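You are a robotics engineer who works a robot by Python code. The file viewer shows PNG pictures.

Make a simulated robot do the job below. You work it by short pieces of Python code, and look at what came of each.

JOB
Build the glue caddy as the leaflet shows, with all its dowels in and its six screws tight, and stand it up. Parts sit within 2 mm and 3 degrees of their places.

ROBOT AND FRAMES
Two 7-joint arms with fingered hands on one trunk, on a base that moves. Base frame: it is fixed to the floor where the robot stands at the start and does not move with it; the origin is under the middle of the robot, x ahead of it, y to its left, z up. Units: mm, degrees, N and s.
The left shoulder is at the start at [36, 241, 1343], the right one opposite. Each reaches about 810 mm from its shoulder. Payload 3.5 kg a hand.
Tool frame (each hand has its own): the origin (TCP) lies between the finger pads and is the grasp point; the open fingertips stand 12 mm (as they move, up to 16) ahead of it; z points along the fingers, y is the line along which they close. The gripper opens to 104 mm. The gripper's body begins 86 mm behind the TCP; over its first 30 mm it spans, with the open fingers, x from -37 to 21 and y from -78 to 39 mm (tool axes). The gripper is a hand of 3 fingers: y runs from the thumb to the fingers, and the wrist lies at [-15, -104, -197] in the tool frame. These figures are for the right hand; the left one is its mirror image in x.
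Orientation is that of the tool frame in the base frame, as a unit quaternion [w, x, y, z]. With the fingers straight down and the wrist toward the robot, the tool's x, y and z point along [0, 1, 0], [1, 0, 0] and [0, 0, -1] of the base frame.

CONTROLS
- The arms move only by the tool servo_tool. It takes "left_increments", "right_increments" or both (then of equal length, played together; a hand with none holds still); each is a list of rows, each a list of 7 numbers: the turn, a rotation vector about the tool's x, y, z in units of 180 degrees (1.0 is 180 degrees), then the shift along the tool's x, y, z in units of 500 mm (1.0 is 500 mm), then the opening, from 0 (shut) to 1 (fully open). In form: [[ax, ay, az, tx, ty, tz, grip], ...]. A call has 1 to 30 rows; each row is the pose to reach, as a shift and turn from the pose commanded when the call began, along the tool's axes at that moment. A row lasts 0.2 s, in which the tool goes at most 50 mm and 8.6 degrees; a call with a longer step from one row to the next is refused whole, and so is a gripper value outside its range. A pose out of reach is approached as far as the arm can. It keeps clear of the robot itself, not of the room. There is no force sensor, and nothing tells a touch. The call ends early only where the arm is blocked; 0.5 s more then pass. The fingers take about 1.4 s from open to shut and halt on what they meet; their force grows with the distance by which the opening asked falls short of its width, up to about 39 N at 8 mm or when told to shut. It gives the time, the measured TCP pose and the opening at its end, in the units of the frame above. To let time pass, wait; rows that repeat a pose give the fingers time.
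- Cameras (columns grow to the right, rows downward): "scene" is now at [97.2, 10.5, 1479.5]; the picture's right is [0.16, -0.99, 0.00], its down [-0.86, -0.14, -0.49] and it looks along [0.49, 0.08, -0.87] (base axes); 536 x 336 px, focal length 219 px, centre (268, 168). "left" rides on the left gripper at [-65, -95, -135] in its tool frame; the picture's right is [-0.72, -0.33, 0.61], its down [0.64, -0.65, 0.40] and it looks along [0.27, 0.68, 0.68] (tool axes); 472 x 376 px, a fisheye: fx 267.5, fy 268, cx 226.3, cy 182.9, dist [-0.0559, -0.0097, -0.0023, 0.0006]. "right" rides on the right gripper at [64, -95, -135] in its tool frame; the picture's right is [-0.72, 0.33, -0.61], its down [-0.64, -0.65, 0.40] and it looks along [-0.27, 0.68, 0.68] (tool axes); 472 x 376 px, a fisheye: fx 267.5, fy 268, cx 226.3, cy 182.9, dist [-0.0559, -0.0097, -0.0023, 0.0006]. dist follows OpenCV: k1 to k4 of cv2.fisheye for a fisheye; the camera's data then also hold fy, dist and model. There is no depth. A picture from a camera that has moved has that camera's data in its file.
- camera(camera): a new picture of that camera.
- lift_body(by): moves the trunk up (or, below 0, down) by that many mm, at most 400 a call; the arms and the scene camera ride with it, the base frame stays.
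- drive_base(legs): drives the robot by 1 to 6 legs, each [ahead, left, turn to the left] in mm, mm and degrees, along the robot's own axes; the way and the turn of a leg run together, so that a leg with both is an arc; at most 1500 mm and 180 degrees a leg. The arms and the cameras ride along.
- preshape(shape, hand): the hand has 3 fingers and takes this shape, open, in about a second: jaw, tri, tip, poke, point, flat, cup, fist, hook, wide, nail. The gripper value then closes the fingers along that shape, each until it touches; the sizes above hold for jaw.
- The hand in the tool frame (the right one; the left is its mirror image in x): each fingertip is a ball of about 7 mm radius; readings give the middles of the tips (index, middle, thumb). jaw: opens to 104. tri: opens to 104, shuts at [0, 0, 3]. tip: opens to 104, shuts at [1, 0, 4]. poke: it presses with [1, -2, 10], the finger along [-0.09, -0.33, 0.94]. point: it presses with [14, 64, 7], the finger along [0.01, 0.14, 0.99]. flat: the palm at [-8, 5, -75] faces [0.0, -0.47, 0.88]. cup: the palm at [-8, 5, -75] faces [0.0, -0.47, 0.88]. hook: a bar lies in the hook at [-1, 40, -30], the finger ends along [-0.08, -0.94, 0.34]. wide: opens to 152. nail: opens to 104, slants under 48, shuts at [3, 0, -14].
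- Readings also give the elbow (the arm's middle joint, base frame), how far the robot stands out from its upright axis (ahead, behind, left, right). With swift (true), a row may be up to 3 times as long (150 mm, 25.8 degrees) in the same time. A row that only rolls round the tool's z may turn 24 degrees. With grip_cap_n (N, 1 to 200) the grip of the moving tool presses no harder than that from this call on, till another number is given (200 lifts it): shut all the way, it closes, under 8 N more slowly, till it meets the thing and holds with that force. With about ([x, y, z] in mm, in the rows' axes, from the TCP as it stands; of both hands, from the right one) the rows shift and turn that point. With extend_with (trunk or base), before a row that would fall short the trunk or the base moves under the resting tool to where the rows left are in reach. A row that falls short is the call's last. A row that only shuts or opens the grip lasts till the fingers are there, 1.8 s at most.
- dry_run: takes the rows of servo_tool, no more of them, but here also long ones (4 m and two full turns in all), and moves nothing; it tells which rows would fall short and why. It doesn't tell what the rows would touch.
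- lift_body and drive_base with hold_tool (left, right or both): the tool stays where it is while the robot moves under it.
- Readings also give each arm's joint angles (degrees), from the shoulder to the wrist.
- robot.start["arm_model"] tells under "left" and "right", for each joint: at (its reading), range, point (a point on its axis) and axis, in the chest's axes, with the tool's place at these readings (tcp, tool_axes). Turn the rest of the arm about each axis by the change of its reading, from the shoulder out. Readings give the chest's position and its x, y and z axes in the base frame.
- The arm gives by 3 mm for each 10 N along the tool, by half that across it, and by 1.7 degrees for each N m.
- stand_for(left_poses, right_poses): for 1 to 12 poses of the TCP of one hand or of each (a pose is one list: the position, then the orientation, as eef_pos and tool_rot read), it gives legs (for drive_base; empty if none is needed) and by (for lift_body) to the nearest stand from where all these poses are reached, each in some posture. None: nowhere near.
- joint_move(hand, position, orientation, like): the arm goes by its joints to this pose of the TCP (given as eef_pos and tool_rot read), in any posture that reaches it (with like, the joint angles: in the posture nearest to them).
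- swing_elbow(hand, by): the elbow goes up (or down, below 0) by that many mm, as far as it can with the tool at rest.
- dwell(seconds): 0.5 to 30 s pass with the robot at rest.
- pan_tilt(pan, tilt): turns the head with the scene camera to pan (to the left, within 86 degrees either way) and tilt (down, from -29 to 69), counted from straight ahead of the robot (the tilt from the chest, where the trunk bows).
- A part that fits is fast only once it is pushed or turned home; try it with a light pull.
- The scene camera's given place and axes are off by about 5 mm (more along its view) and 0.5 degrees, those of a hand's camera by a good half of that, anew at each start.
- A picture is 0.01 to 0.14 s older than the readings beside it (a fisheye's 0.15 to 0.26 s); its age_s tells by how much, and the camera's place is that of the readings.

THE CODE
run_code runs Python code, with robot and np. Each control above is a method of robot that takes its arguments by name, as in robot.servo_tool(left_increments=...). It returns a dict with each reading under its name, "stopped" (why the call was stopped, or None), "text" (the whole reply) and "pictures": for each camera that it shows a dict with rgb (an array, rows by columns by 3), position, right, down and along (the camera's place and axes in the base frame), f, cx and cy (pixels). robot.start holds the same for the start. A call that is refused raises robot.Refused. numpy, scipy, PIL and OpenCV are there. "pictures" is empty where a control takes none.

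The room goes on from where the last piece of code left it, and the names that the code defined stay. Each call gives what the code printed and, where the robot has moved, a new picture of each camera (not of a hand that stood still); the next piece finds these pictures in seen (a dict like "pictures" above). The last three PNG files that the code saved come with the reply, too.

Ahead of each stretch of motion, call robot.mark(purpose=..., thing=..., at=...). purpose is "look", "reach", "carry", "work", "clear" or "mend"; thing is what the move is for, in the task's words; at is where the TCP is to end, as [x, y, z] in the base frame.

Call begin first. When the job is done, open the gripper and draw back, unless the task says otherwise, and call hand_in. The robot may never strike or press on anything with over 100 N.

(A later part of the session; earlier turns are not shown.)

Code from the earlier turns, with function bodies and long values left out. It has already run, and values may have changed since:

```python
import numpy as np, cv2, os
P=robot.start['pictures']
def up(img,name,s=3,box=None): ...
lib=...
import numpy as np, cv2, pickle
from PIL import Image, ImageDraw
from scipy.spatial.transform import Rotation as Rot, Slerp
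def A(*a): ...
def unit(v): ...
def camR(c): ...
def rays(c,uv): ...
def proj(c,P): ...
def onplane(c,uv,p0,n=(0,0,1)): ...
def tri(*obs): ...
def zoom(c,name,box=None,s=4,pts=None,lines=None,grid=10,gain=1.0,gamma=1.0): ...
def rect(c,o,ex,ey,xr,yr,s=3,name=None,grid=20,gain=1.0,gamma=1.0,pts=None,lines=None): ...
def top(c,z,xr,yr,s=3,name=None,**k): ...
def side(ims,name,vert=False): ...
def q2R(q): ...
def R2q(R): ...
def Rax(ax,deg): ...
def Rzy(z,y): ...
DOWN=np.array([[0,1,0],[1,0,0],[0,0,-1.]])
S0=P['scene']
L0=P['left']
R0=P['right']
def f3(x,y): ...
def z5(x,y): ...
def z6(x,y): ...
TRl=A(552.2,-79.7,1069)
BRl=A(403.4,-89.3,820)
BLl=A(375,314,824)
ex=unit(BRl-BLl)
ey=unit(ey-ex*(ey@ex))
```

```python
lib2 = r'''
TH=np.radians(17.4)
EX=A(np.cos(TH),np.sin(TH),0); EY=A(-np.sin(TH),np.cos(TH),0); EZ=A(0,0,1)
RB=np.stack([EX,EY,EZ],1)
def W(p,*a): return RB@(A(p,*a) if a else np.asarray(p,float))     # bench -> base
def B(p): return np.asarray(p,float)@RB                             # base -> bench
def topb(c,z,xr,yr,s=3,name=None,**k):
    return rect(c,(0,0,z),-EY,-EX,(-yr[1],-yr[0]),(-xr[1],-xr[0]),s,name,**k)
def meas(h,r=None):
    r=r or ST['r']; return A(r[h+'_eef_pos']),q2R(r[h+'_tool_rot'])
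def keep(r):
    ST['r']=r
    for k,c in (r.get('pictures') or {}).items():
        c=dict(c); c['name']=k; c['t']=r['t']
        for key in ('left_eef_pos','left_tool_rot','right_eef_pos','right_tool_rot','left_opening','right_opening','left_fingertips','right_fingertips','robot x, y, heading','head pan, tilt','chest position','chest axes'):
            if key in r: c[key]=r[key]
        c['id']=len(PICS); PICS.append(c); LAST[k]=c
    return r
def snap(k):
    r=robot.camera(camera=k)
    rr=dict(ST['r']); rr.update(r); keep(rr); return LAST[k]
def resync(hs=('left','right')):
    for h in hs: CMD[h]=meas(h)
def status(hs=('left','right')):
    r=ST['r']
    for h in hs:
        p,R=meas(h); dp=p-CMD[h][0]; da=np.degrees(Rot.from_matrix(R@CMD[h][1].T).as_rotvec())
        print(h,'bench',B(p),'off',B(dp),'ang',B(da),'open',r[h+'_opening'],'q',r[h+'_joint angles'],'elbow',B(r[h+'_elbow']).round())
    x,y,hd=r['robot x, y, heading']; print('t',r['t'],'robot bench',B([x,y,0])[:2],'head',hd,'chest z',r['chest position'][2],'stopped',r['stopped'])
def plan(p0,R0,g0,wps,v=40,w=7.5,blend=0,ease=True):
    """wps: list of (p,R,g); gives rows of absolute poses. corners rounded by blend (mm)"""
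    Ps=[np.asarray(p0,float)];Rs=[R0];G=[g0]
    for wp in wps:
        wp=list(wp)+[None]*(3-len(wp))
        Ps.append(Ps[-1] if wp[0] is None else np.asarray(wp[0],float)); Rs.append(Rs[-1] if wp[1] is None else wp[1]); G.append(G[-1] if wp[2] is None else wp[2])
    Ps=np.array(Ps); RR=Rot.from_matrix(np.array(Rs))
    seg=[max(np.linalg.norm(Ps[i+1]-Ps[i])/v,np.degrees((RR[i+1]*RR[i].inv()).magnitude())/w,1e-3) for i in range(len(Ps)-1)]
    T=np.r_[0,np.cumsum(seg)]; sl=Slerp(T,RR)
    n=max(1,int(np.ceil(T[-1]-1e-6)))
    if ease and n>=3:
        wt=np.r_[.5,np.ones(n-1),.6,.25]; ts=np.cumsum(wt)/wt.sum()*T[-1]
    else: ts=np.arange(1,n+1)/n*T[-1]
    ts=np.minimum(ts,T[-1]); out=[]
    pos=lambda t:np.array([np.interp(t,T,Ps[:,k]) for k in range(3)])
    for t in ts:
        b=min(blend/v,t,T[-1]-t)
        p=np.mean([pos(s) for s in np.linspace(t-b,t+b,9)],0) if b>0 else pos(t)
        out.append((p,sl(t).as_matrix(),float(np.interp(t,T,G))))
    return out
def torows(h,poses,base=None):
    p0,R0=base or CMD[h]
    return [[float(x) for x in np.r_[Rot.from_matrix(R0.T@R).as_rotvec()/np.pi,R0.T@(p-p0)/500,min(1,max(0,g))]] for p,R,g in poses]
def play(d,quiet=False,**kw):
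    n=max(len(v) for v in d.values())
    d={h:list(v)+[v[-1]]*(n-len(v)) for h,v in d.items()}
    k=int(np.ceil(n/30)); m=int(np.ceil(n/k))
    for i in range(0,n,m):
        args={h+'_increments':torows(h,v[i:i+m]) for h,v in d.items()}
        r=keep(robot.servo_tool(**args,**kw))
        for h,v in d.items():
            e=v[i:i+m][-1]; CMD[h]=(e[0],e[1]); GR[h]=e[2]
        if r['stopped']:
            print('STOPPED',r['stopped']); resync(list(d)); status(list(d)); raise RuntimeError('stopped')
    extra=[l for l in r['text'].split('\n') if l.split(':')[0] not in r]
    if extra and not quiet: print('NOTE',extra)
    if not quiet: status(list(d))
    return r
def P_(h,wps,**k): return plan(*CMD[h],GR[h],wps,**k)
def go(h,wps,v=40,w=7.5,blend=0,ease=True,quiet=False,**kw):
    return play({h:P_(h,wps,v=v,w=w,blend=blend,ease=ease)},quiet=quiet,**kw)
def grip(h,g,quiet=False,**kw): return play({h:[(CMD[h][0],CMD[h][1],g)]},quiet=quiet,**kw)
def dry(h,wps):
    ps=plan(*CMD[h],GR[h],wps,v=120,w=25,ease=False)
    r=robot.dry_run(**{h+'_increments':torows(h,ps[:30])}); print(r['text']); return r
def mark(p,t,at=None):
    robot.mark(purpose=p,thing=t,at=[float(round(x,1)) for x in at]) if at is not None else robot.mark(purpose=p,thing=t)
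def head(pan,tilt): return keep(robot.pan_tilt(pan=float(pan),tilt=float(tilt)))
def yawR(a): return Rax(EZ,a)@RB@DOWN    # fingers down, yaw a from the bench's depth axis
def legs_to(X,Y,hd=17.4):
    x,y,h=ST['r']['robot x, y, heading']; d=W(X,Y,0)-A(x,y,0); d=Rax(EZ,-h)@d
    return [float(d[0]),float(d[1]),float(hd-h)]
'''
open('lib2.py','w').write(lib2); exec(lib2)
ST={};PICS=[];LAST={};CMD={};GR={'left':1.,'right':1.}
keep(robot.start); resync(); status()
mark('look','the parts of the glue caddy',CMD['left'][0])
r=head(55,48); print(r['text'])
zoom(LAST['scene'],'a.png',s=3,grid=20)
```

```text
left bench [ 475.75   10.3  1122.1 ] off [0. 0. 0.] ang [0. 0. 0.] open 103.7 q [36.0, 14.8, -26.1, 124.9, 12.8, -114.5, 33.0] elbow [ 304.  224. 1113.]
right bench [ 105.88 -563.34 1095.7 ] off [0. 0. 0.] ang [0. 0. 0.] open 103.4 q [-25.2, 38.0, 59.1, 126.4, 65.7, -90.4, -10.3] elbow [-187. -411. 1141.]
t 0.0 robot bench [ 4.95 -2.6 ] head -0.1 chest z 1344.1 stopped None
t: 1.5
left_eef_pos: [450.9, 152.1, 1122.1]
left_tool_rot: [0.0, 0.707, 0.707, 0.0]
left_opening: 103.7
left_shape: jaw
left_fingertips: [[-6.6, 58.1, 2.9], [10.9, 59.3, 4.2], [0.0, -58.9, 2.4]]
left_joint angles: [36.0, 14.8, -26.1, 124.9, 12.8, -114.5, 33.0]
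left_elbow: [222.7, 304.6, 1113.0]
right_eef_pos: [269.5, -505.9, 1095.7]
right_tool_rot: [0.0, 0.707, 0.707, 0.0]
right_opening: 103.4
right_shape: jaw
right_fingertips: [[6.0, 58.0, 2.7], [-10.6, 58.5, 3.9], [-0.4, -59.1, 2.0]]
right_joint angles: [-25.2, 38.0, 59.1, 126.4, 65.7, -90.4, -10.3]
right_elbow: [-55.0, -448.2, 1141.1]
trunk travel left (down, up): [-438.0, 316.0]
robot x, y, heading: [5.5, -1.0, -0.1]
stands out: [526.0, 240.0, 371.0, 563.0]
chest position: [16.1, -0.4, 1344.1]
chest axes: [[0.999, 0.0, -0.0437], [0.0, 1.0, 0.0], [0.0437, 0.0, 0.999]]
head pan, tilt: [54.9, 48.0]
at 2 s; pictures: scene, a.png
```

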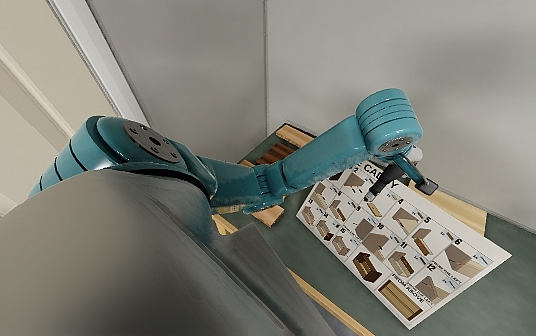

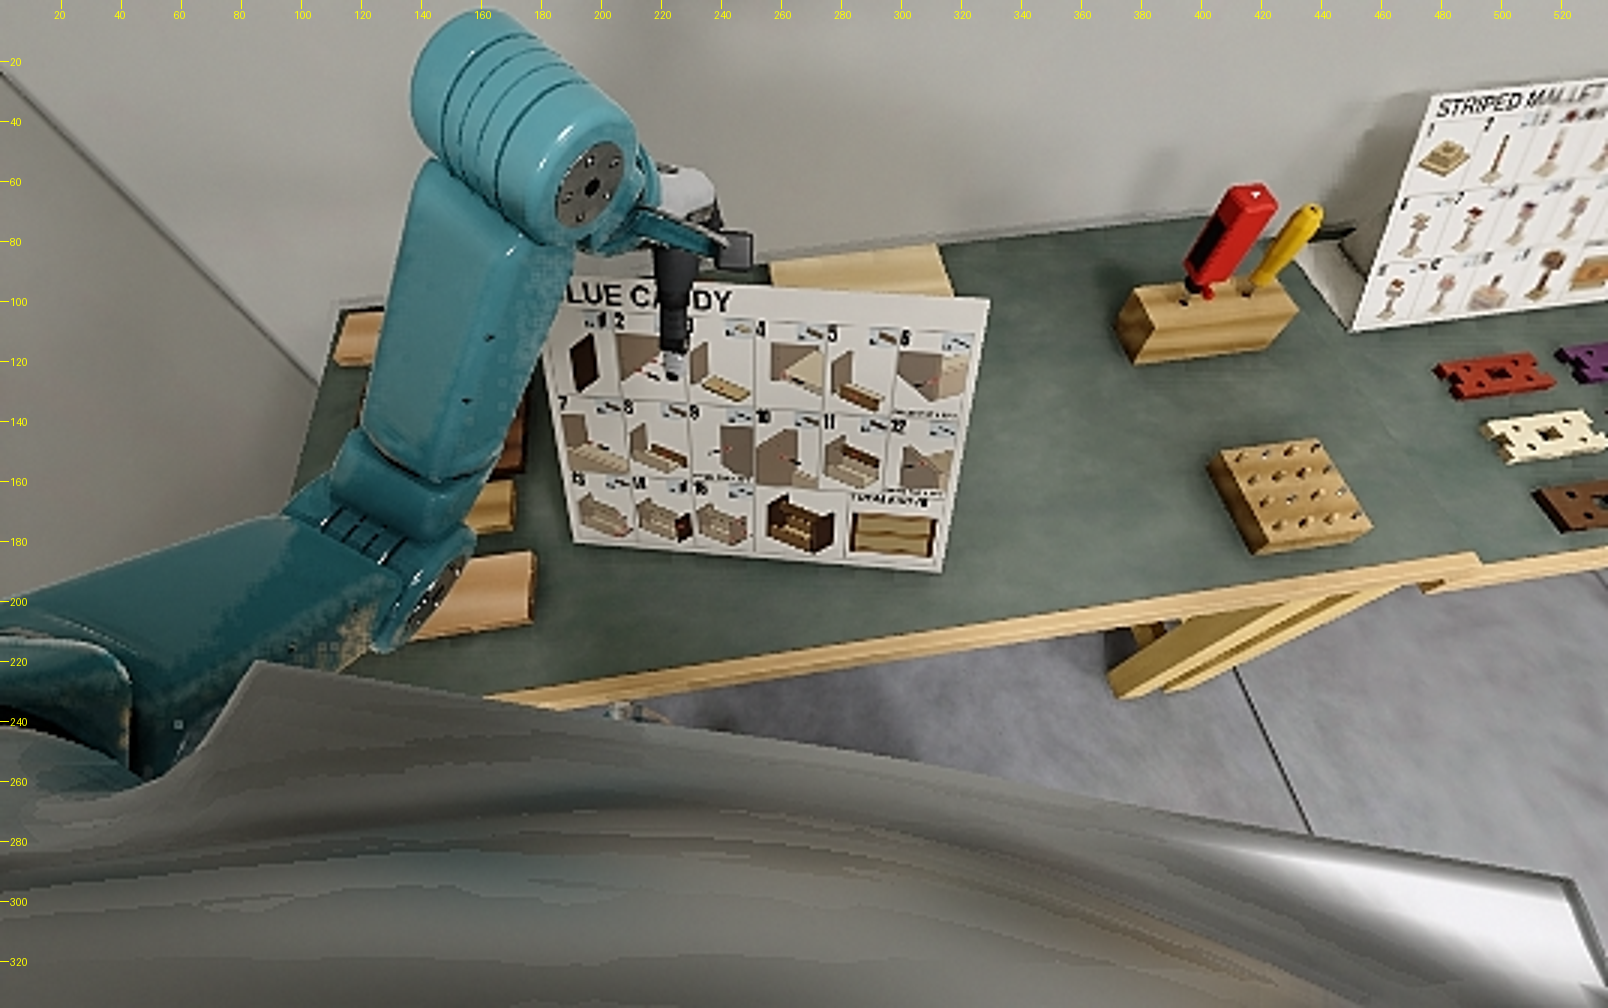

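```python
def grab(r=None):
    rr=dict(ST['r']); rr['pictures']=seen; keep(rr)
grab(); S1=LAST['scene']; print({a:b for a,b in S1.items() if a!='rgb'})
zoom(S1,'a.png',(0,0,380,300),4,grid=20)
ZT=802
topb(S1,ZT,(200,1000),(-400,800),1.3,'b.png',grid=50)
topb(S0,ZT,(200,1000),(-900,700),1,'c.png',grid=50)
for u,v in [(266,10),(267,60),(268,125)]: print(B(onplane(S1,(u,v),W(930,0,0),EX)))
```

```text
{'position': array([  76.9,   66.4, 1495.9]), 'right': array([ 0.82, -0.57,  0.  ]), 'down': array([-0.43, -0.61, -0.67]), 'along': array([ 0.38,  0.55, -0.74]), 'f': 219.4, 'cx': 268.0, 'cy': 168.0, 'age_s': 0.032, 'name': 'scene', 't': 1.5, 'left_eef_pos': [450.9, 152.1, 1122.1], 'left_tool_rot': [0.0, 0.707, 0.707, 0.0], 'right_eef_pos': [269.5, -505.9, 1095.7], 'right_tool_rot': [0.0, 0.707, 0.707, 0.0], 'left_opening': 103.7, 'right_opening': 103.4, 'left_fingertips': [[-6.6, 58.1, 2.9], [10.9, 59.3, 4.2], [0.0, -58.9, 2.4]], 'right_fingertips': [[6.0, 58.0, 2.7], [-10.6, 58.5, 3.9], [-0.4, -59.1, 2.0]], 'robot x, y, heading': [5.5, -1.0, -0.1], 'head pan, tilt': [54.9, 48.0], 'chest position': [16.1, -0.4, 1344.1], 'chest axes': [[0.999, 0.0, -0.0437], [0.0, 1.0, 0.0], [0.0437, 0.0, 0.999]], 'id': 3}
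[ 930.    692.57 1266.01]
[ 930.    688.32 1073.09]
[930.   682.44 704.07]
at 2 s; pictures: a.png, b.png, c.png
```

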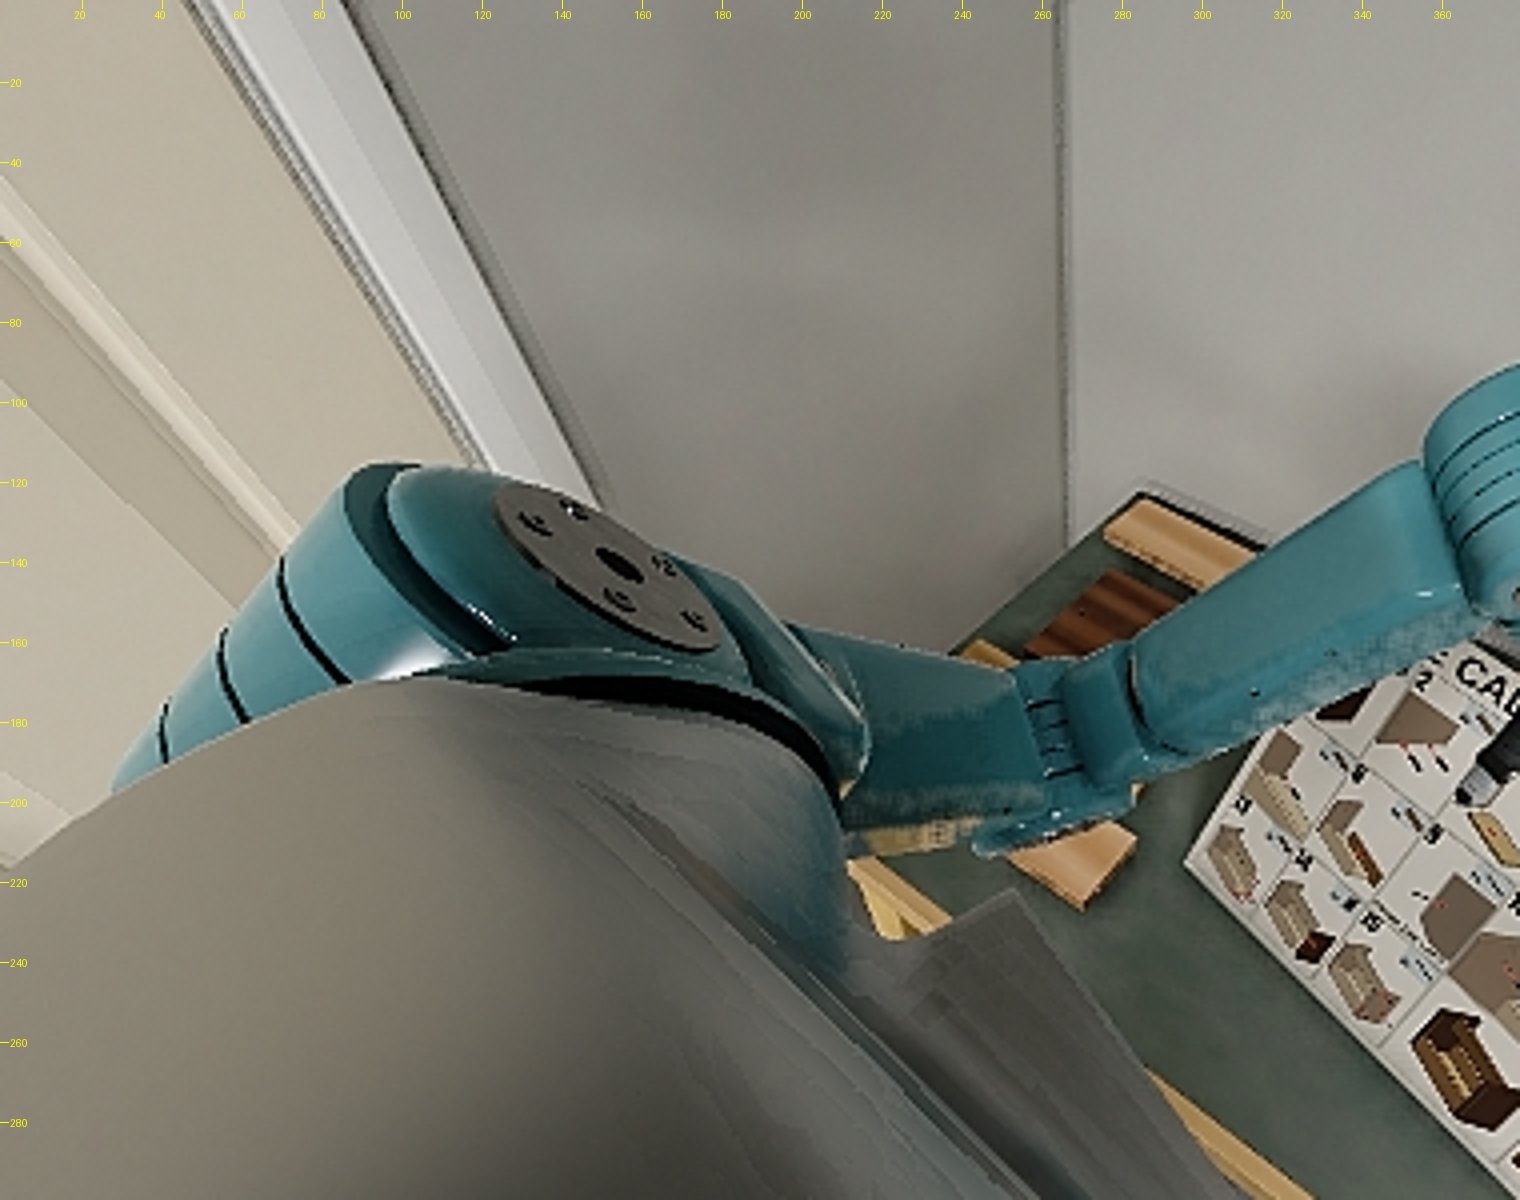

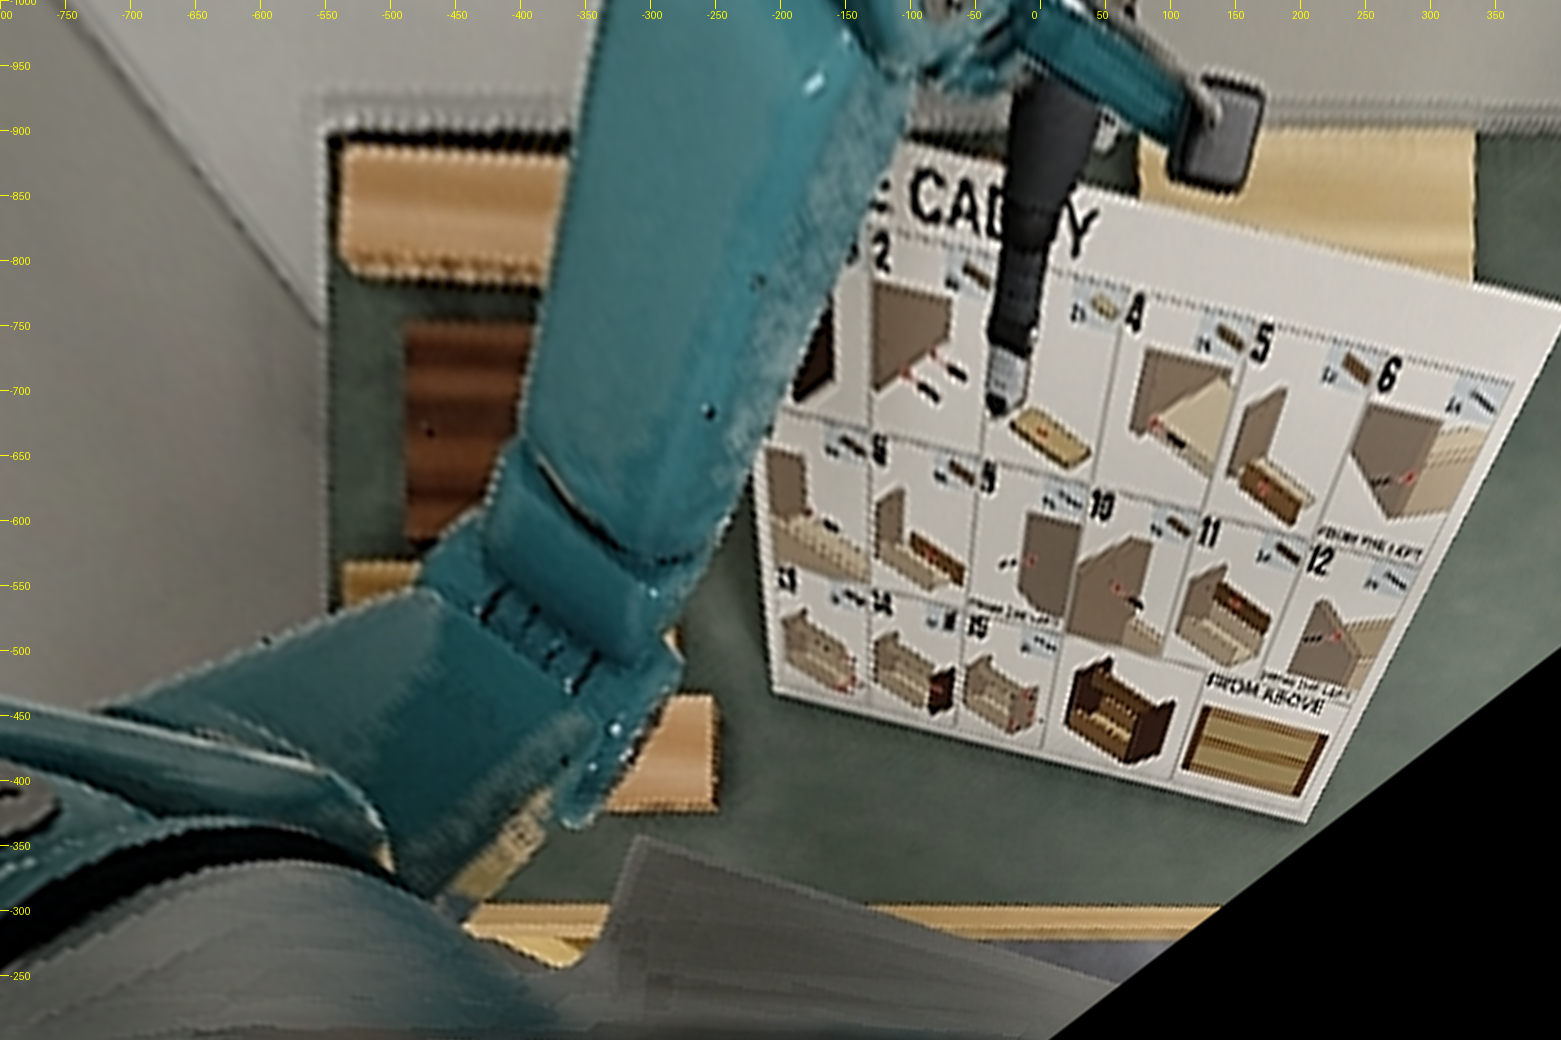

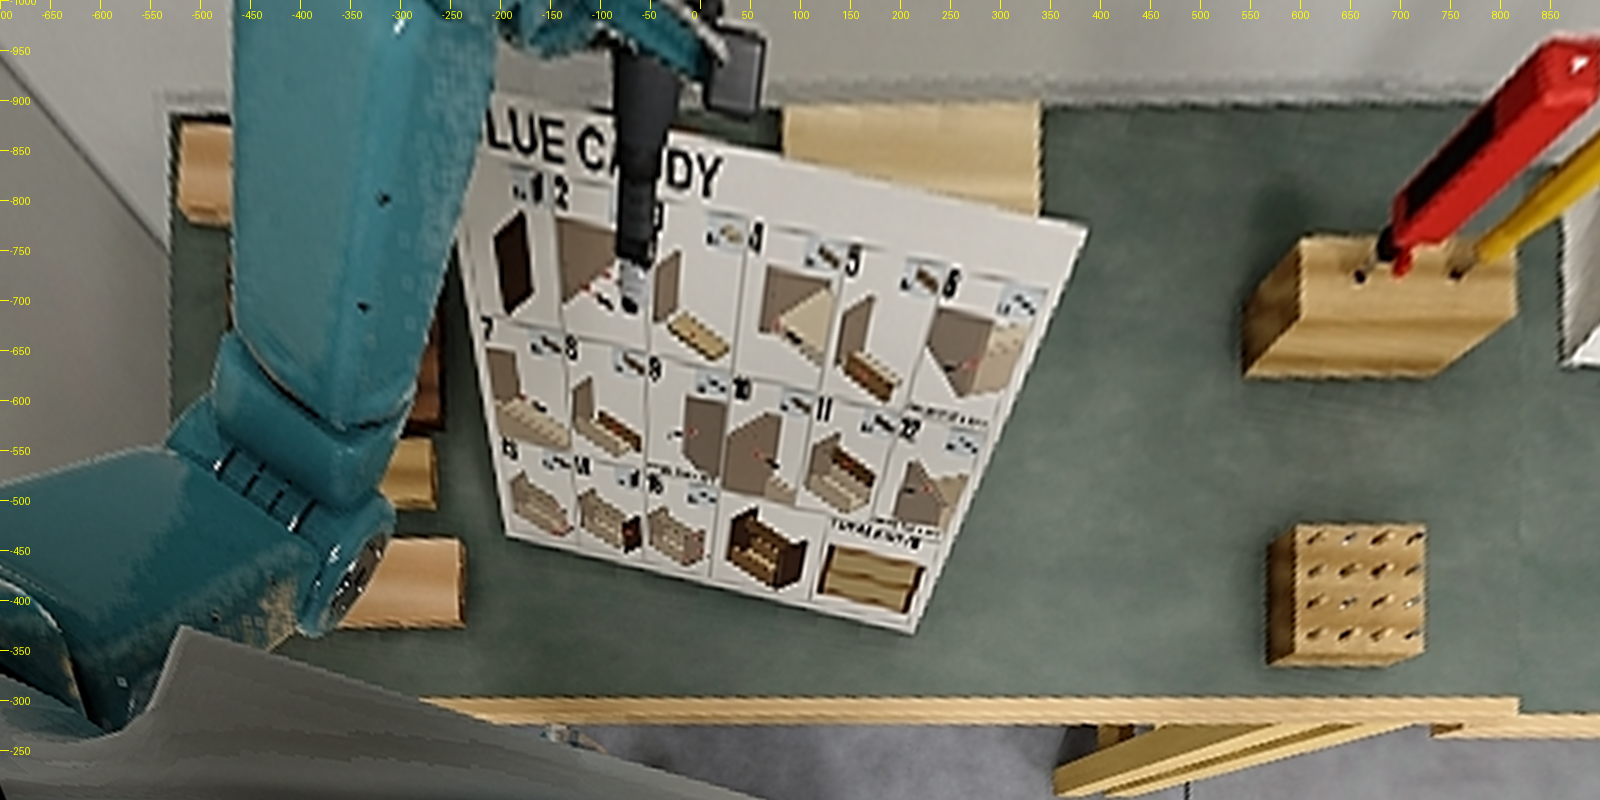

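```python
lib3 = r'''
AM=robot.start['arm_model']
def fk_chest(h,q):
    m=AM[h]; R=np.eye(3); t=np.zeros(3); pts=[]; axs=[]
    for i in range(7):
        a=R@unit(m['axis'][i]); p=R@A(m['point'][i])+t; pts.append(p); axs.append(a)
        Ri=Rot.from_rotvec(a*np.radians(q[i]-m['at'][i])).as_matrix()
        R=Ri@R; t=Ri@(t-p)+p
    return R@A(m['tcp'])+t, R@A(m['tool_axes']).T, np.array(pts), np.array(axs)
def chest(r=None):
    r=r or ST['r']; return A(r['chest position']),A(r['chest axes']).T
def fk(h,q,ch=None):
    c,C=ch or chest(); p,R,pts,axs=fk_chest(h,q); return c+C@p,C@R,pts@C.T+c,axs@C.T
def ik(h,p,R,q0=None,ch=None,it=60):
    c,C=ch or chest(); pc=C.T@(p-c); Rc=C.T@R
    q=A(q0 if q0 is not None else ST['r'][h+'_joint angles']); rg=A(AM[h]['range'])
    for _ in range(it):
        pp,RR,pts,axs=fk_chest(h,q)
        e=np.r_[(pc-pp)/200,Rot.from_matrix(Rc@RR.T).as_rotvec()]
        if np.linalg.norm(e)<1e-3: break
        J=np.concatenate([np.cross(axs,pp-pts)/200,axs],1).T
        free=np.ones(7,bool)
        for _ in range(3):
            Jf=J*free; dq=np.degrees(Jf.T@np.linalg.solve(Jf@Jf.T+.003*np.eye(6),e))
            hit=((q<=rg[:,0]+1.01)&(dq<0))|((q>=rg[:,1]-1.01)&(dq>0))
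            if not (hit&free).any(): break
            free&=~hit
        dq*=min(1,15/max(1e-9,np.abs(dq).max())); q=np.clip(q+dq,rg[:,0]+1,rg[:,1]-1)
    pp,RR,pts,axs=fk_chest(h,q)
    return q,np.linalg.norm(pc-pp),np.degrees(Rot.from_matrix(Rc@RR.T).magnitude())
def chest_at(X,Y,z,hd=17.4):
    C=Rax(EZ,hd)@np.array([[0.999,0,0.0437],[0,1,0],[-0.0437,0,0.999]]); return W(X,Y,0)+Rax(EZ,hd)@A(10.6,0,z),C
def ikall(h,p,R,ch=None,n=14,seed=0):
    rg=A(AM[h]['range']); rs=np.random.RandomState(seed); out=[]
    for i in range(n):
        q0=A(AM[h]['at']) if i==0 else rg[:,0]+(rg[:,1]-rg[:,0])*(.15+.7*rs.rand(7))
        q,ep,ea=ik(h,p,R,q0,ch)
        if ep<1.5 and ea<.6: out.append((np.minimum(q-rg[:,0],rg[:,1]-q).min(),q))
    out.sort(key=lambda a:-a[0]); return out
def drive(X,Y,hd=17.4,**k):
    r0=ST['r']; old={h:meas(h) for h in CMD}
    r=keep(robot.drive_base(legs=[legs_to(X,Y,hd)],**k)); resync(); status(); return r
def lift(by,**k):
    r=keep(robot.lift_body(by=float(by),**k)); resync(); status(); return r
'''
open('lib3.py','w').write(lib3); exec(lib3)
for h in CMD:
    p,R,pts,_=fk(h,ST['r'][h+'_joint angles']); print(p-CMD[h][0],pts[3],R.T@(pts[5]-p))
mark('look','the parts of the glue caddy',W(450,150,1122))
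drive(0,0)
print(ST['r']['text'])
dry('left',[(W(470,360,1060),yawR(-5),1)])
print(ik('left',W(470,360,1060),yawR(-5)))
```

```text
[ 0.08 -0.95  0.12] [ 220.25  304.94 1111.56] [  15.02 -104.47 -197.13]
[ 1.76 -0.38  0.97] [ -54.31 -446.08 1139.39] [ -15.13 -104.39 -197.22]
left bench [ 444.41  157.09 1121.5 ] off [0. 0. 0.] ang [0. 0. 0.] open 103.7 q [35.9, 14.8, -26.1, 124.9, 12.8, -114.5, 33.0] elbow [ 213.  310. 1111.]
right bench [ 268.78 -502.99 1096.3 ] off [0. 0. 0.] ang [0. 0. 0.] open 103.4 q [-25.2, 38.0, 59.1, 126.4, 65.7, -90.4, -10.3] elbow [ -57. -446. 1141.]
t 3.1 robot bench [-3.38  1.58] head 17.9 chest z 1344.0 stopped None
t: 3.1
left_eef_pos: [377.1, 282.8, 1121.5]
left_tool_rot: [0.0, 0.59, 0.808, 0.0]
left_opening: 103.7
left_shape: jaw
left_fingertips: [[-6.6, 58.1, 2.9], [10.9, 59.3, 4.2], [0.0, -58.9, 2.4]]
left_joint angles: [35.9, 14.8, -26.1, 124.9, 12.8, -114.5, 33.0]
left_elbow: [110.3, 359.4, 1111.3]
right_eef_pos: [406.9, -399.6, 1096.3]
right_tool_rot: [0.0, 0.591, 0.807, 0.0]
right_opening: 103.4
right_shape: jaw
right_fingertips: [[6.0, 58.0, 2.7], [-10.6, 58.5, 3.9], [-0.4, -59.1, 2.0]]
right_joint angles: [-25.2, 38.0, 59.1, 126.4, 65.7, -90.4, -10.3]
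right_elbow: [79.1, -442.6, 1141.4]
trunk travel left (down, up): [-438.0, 316.0]
robot x, y, heading: [-3.7, 0.5, 17.9]
stands out: [526.0, 240.0, 371.0, 562.0]
chest position: [10.4, 6.7, 1344.0]
chest axes: [[0.9517, 0.304, -0.0434], [-0.3043, 0.9526, -0.0001], [0.0413, 0.0133, 0.9991]]
head pan, tilt: [54.9, 48.0]
every row is in reach
left fingertips at the last pose, as now bent (base frame): [[399.0, 490.0, 1058.0], [396.0, 507.0, 1057.0], [284.0, 471.0, 1059.0]]
(array([ 19.22,  37.38,   0.19, 111.45,  38.  , -86.66,   8.29]), np.float64(0.004892654318023413), np.float64(0.0013252216400027506))
at 3 s; pictures: scene, right, left
```

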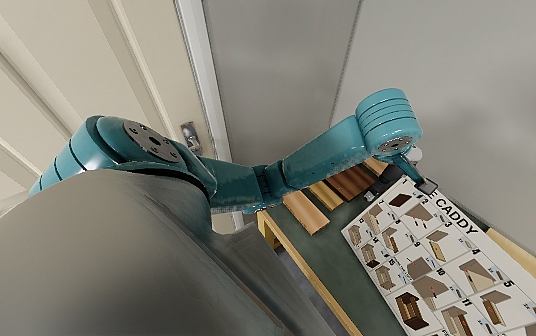

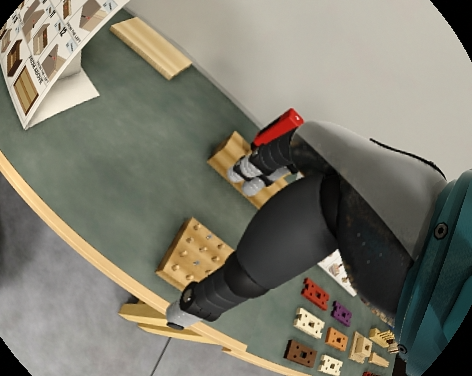

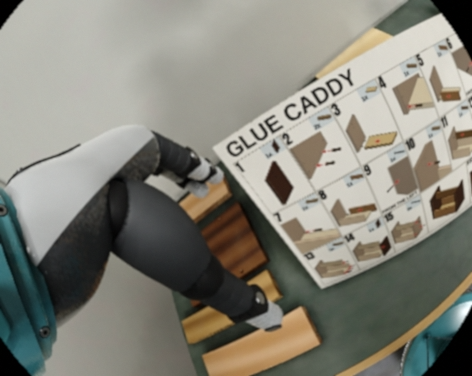

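```python
grab(); L1=LAST['left'];R1=LAST['right'];S2=LAST['scene']
TRl=A(552.2,-79.7,1069);
print(tri((L1,(322,288)),(S2,(341,230)),(S1,(296,215)),(S0,f3(574,543)),(L0,f3(842,1086))))
print(tri((L1,(213,149)),(S2,(403,177))))
print(tri((R1,(27,128)),(S1,(409,329)),(S0,f3(942,573)),(L0,f3(1383,615)),(R0,z5(60,422))))
print(tri((S1,(511,256)),(S0,f3(990,299)),(L0,f3(1145,120))))
rect(L1,BLl,ex,ey,(-20,420),(-300,20),3.5,'a.png')
topb(R1,820,(250,950),(-850,50),1.6,'b.png',grid=50)
topb(L1,820,(300,950),(-100,600),1.8,'c.png',grid=50)
print(B(onplane(S2,(190,135),W(0,680,0),EY)))
```

```text
(array([377.41, 324.61, 818.57]), array([2.35, 8.61, 5.02, 7.68, 4.41]))
(array([ 416.86,  277.95, 1146.35]), array([13.27, 13.27]))
(array([408.16, -90.21, 804.76]), array([1.69, 7.25, 4.75, 5.26, 3.97]))
(array([ 549.07,  -76.77, 1071.11]), array([3.17, 3.44, 1.15]))
[ 182.49  680.   1031.21]
at 3 s; pictures: a.png, b.png, c.png
```

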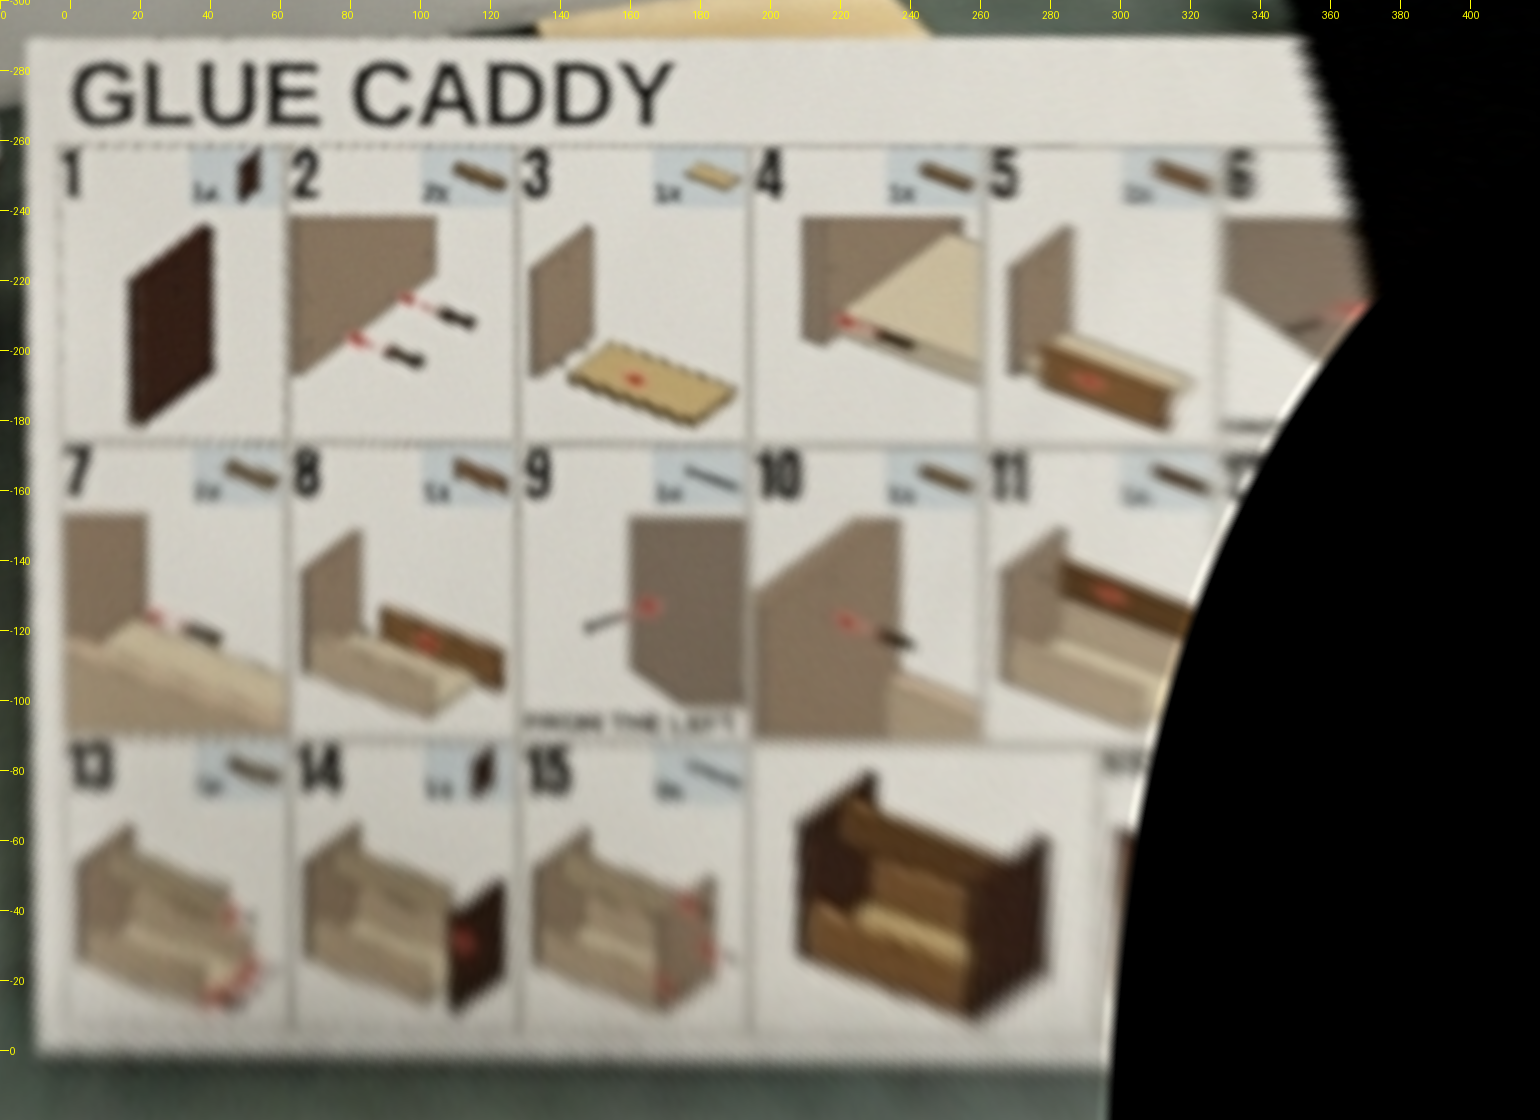

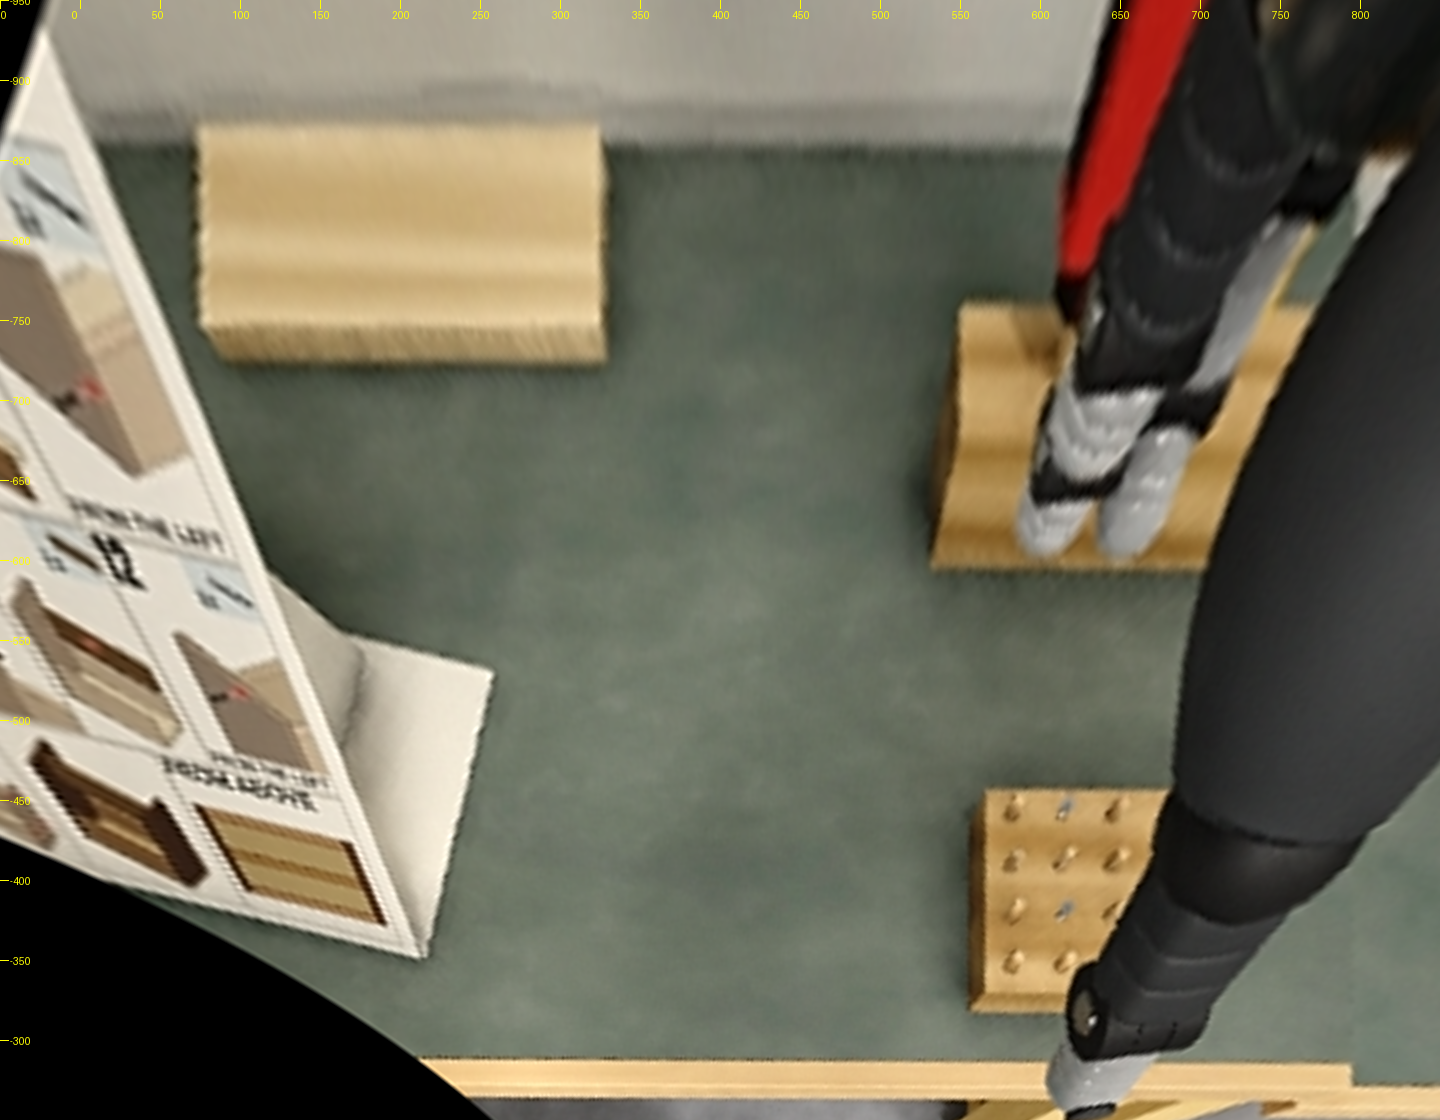

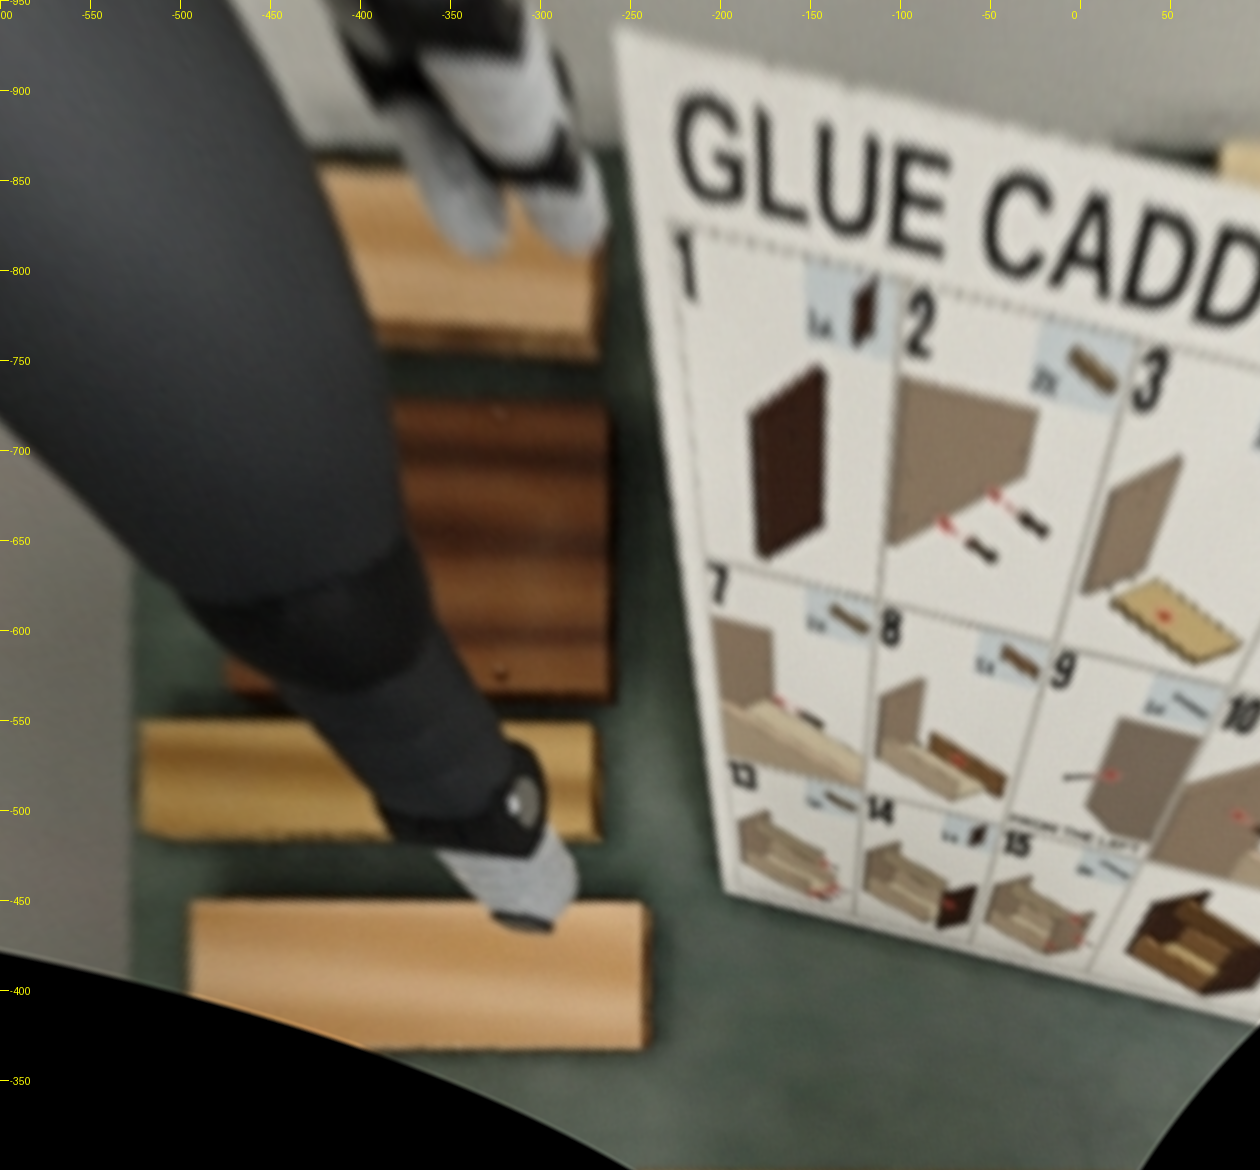

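```python
import time
def pose(p,R): return [float(x) for x in p]+R2q(R)
for nm,kw in [('L over',dict(left_poses=[pose(W(790,80,830),yawR(0))])),('R side',dict(right_poses=[pose(W(790,20,830),yawR(60))])),('R bottom',dict(right_poses=[pose(W(810,-200,815),yawR(0))])),('R driver',dict(right_poses=[pose(W(655,-590,990),yawR(0))])),('R block',dict(right_poses=[pose(W(395,-630,845),yawR(0))]))]:
    r=robot.stand_for(**kw); print(nm,r['text'])
side([zoom(L0,None,(330,230,472,376),5,gamma=.7),zoom(L1,None,(330,230,472,376),5,gamma=.7)],'a.png')
for uv in [(410,360),(440,315),(465,300)]:
    print([B(onplane(L1,uv,z)).round() for z in (800,600,400,250)])
zoom(S2,'b.png',(160,100,440,336),5,grid=20)
```

```text
L over legs: [[150.0, -150.0, 0.0]]
by: -200.0
R side legs: [[75.0, 0.0, 0.0], [0.0, 0.0, 30.0]]
by: -300.0
R bottom legs: [[150.0, 0.0, 0.0], [0.0, 0.0, 15.0]]
by: -200.0
R driver legs: [[150.0, -150.0, 0.0]]
by: 0.0
R block legs: []
by: -200.0
[array([240., 127., 800.]), array([192., 142., 600.]), array([144., 157., 400.]), array([108., 169., 250.])]
[array([277.,  49., 800.]), array([245.,  31., 600.]), array([212.,  12., 400.]), array([188.,  -1., 250.])]
[array([261.,  -2., 800.]), array([222., -42., 600.]), array([182., -83., 400.]), array([ 153., -114.,  250.])]
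at 3 s; pictures: scene, a.png, b.png
```

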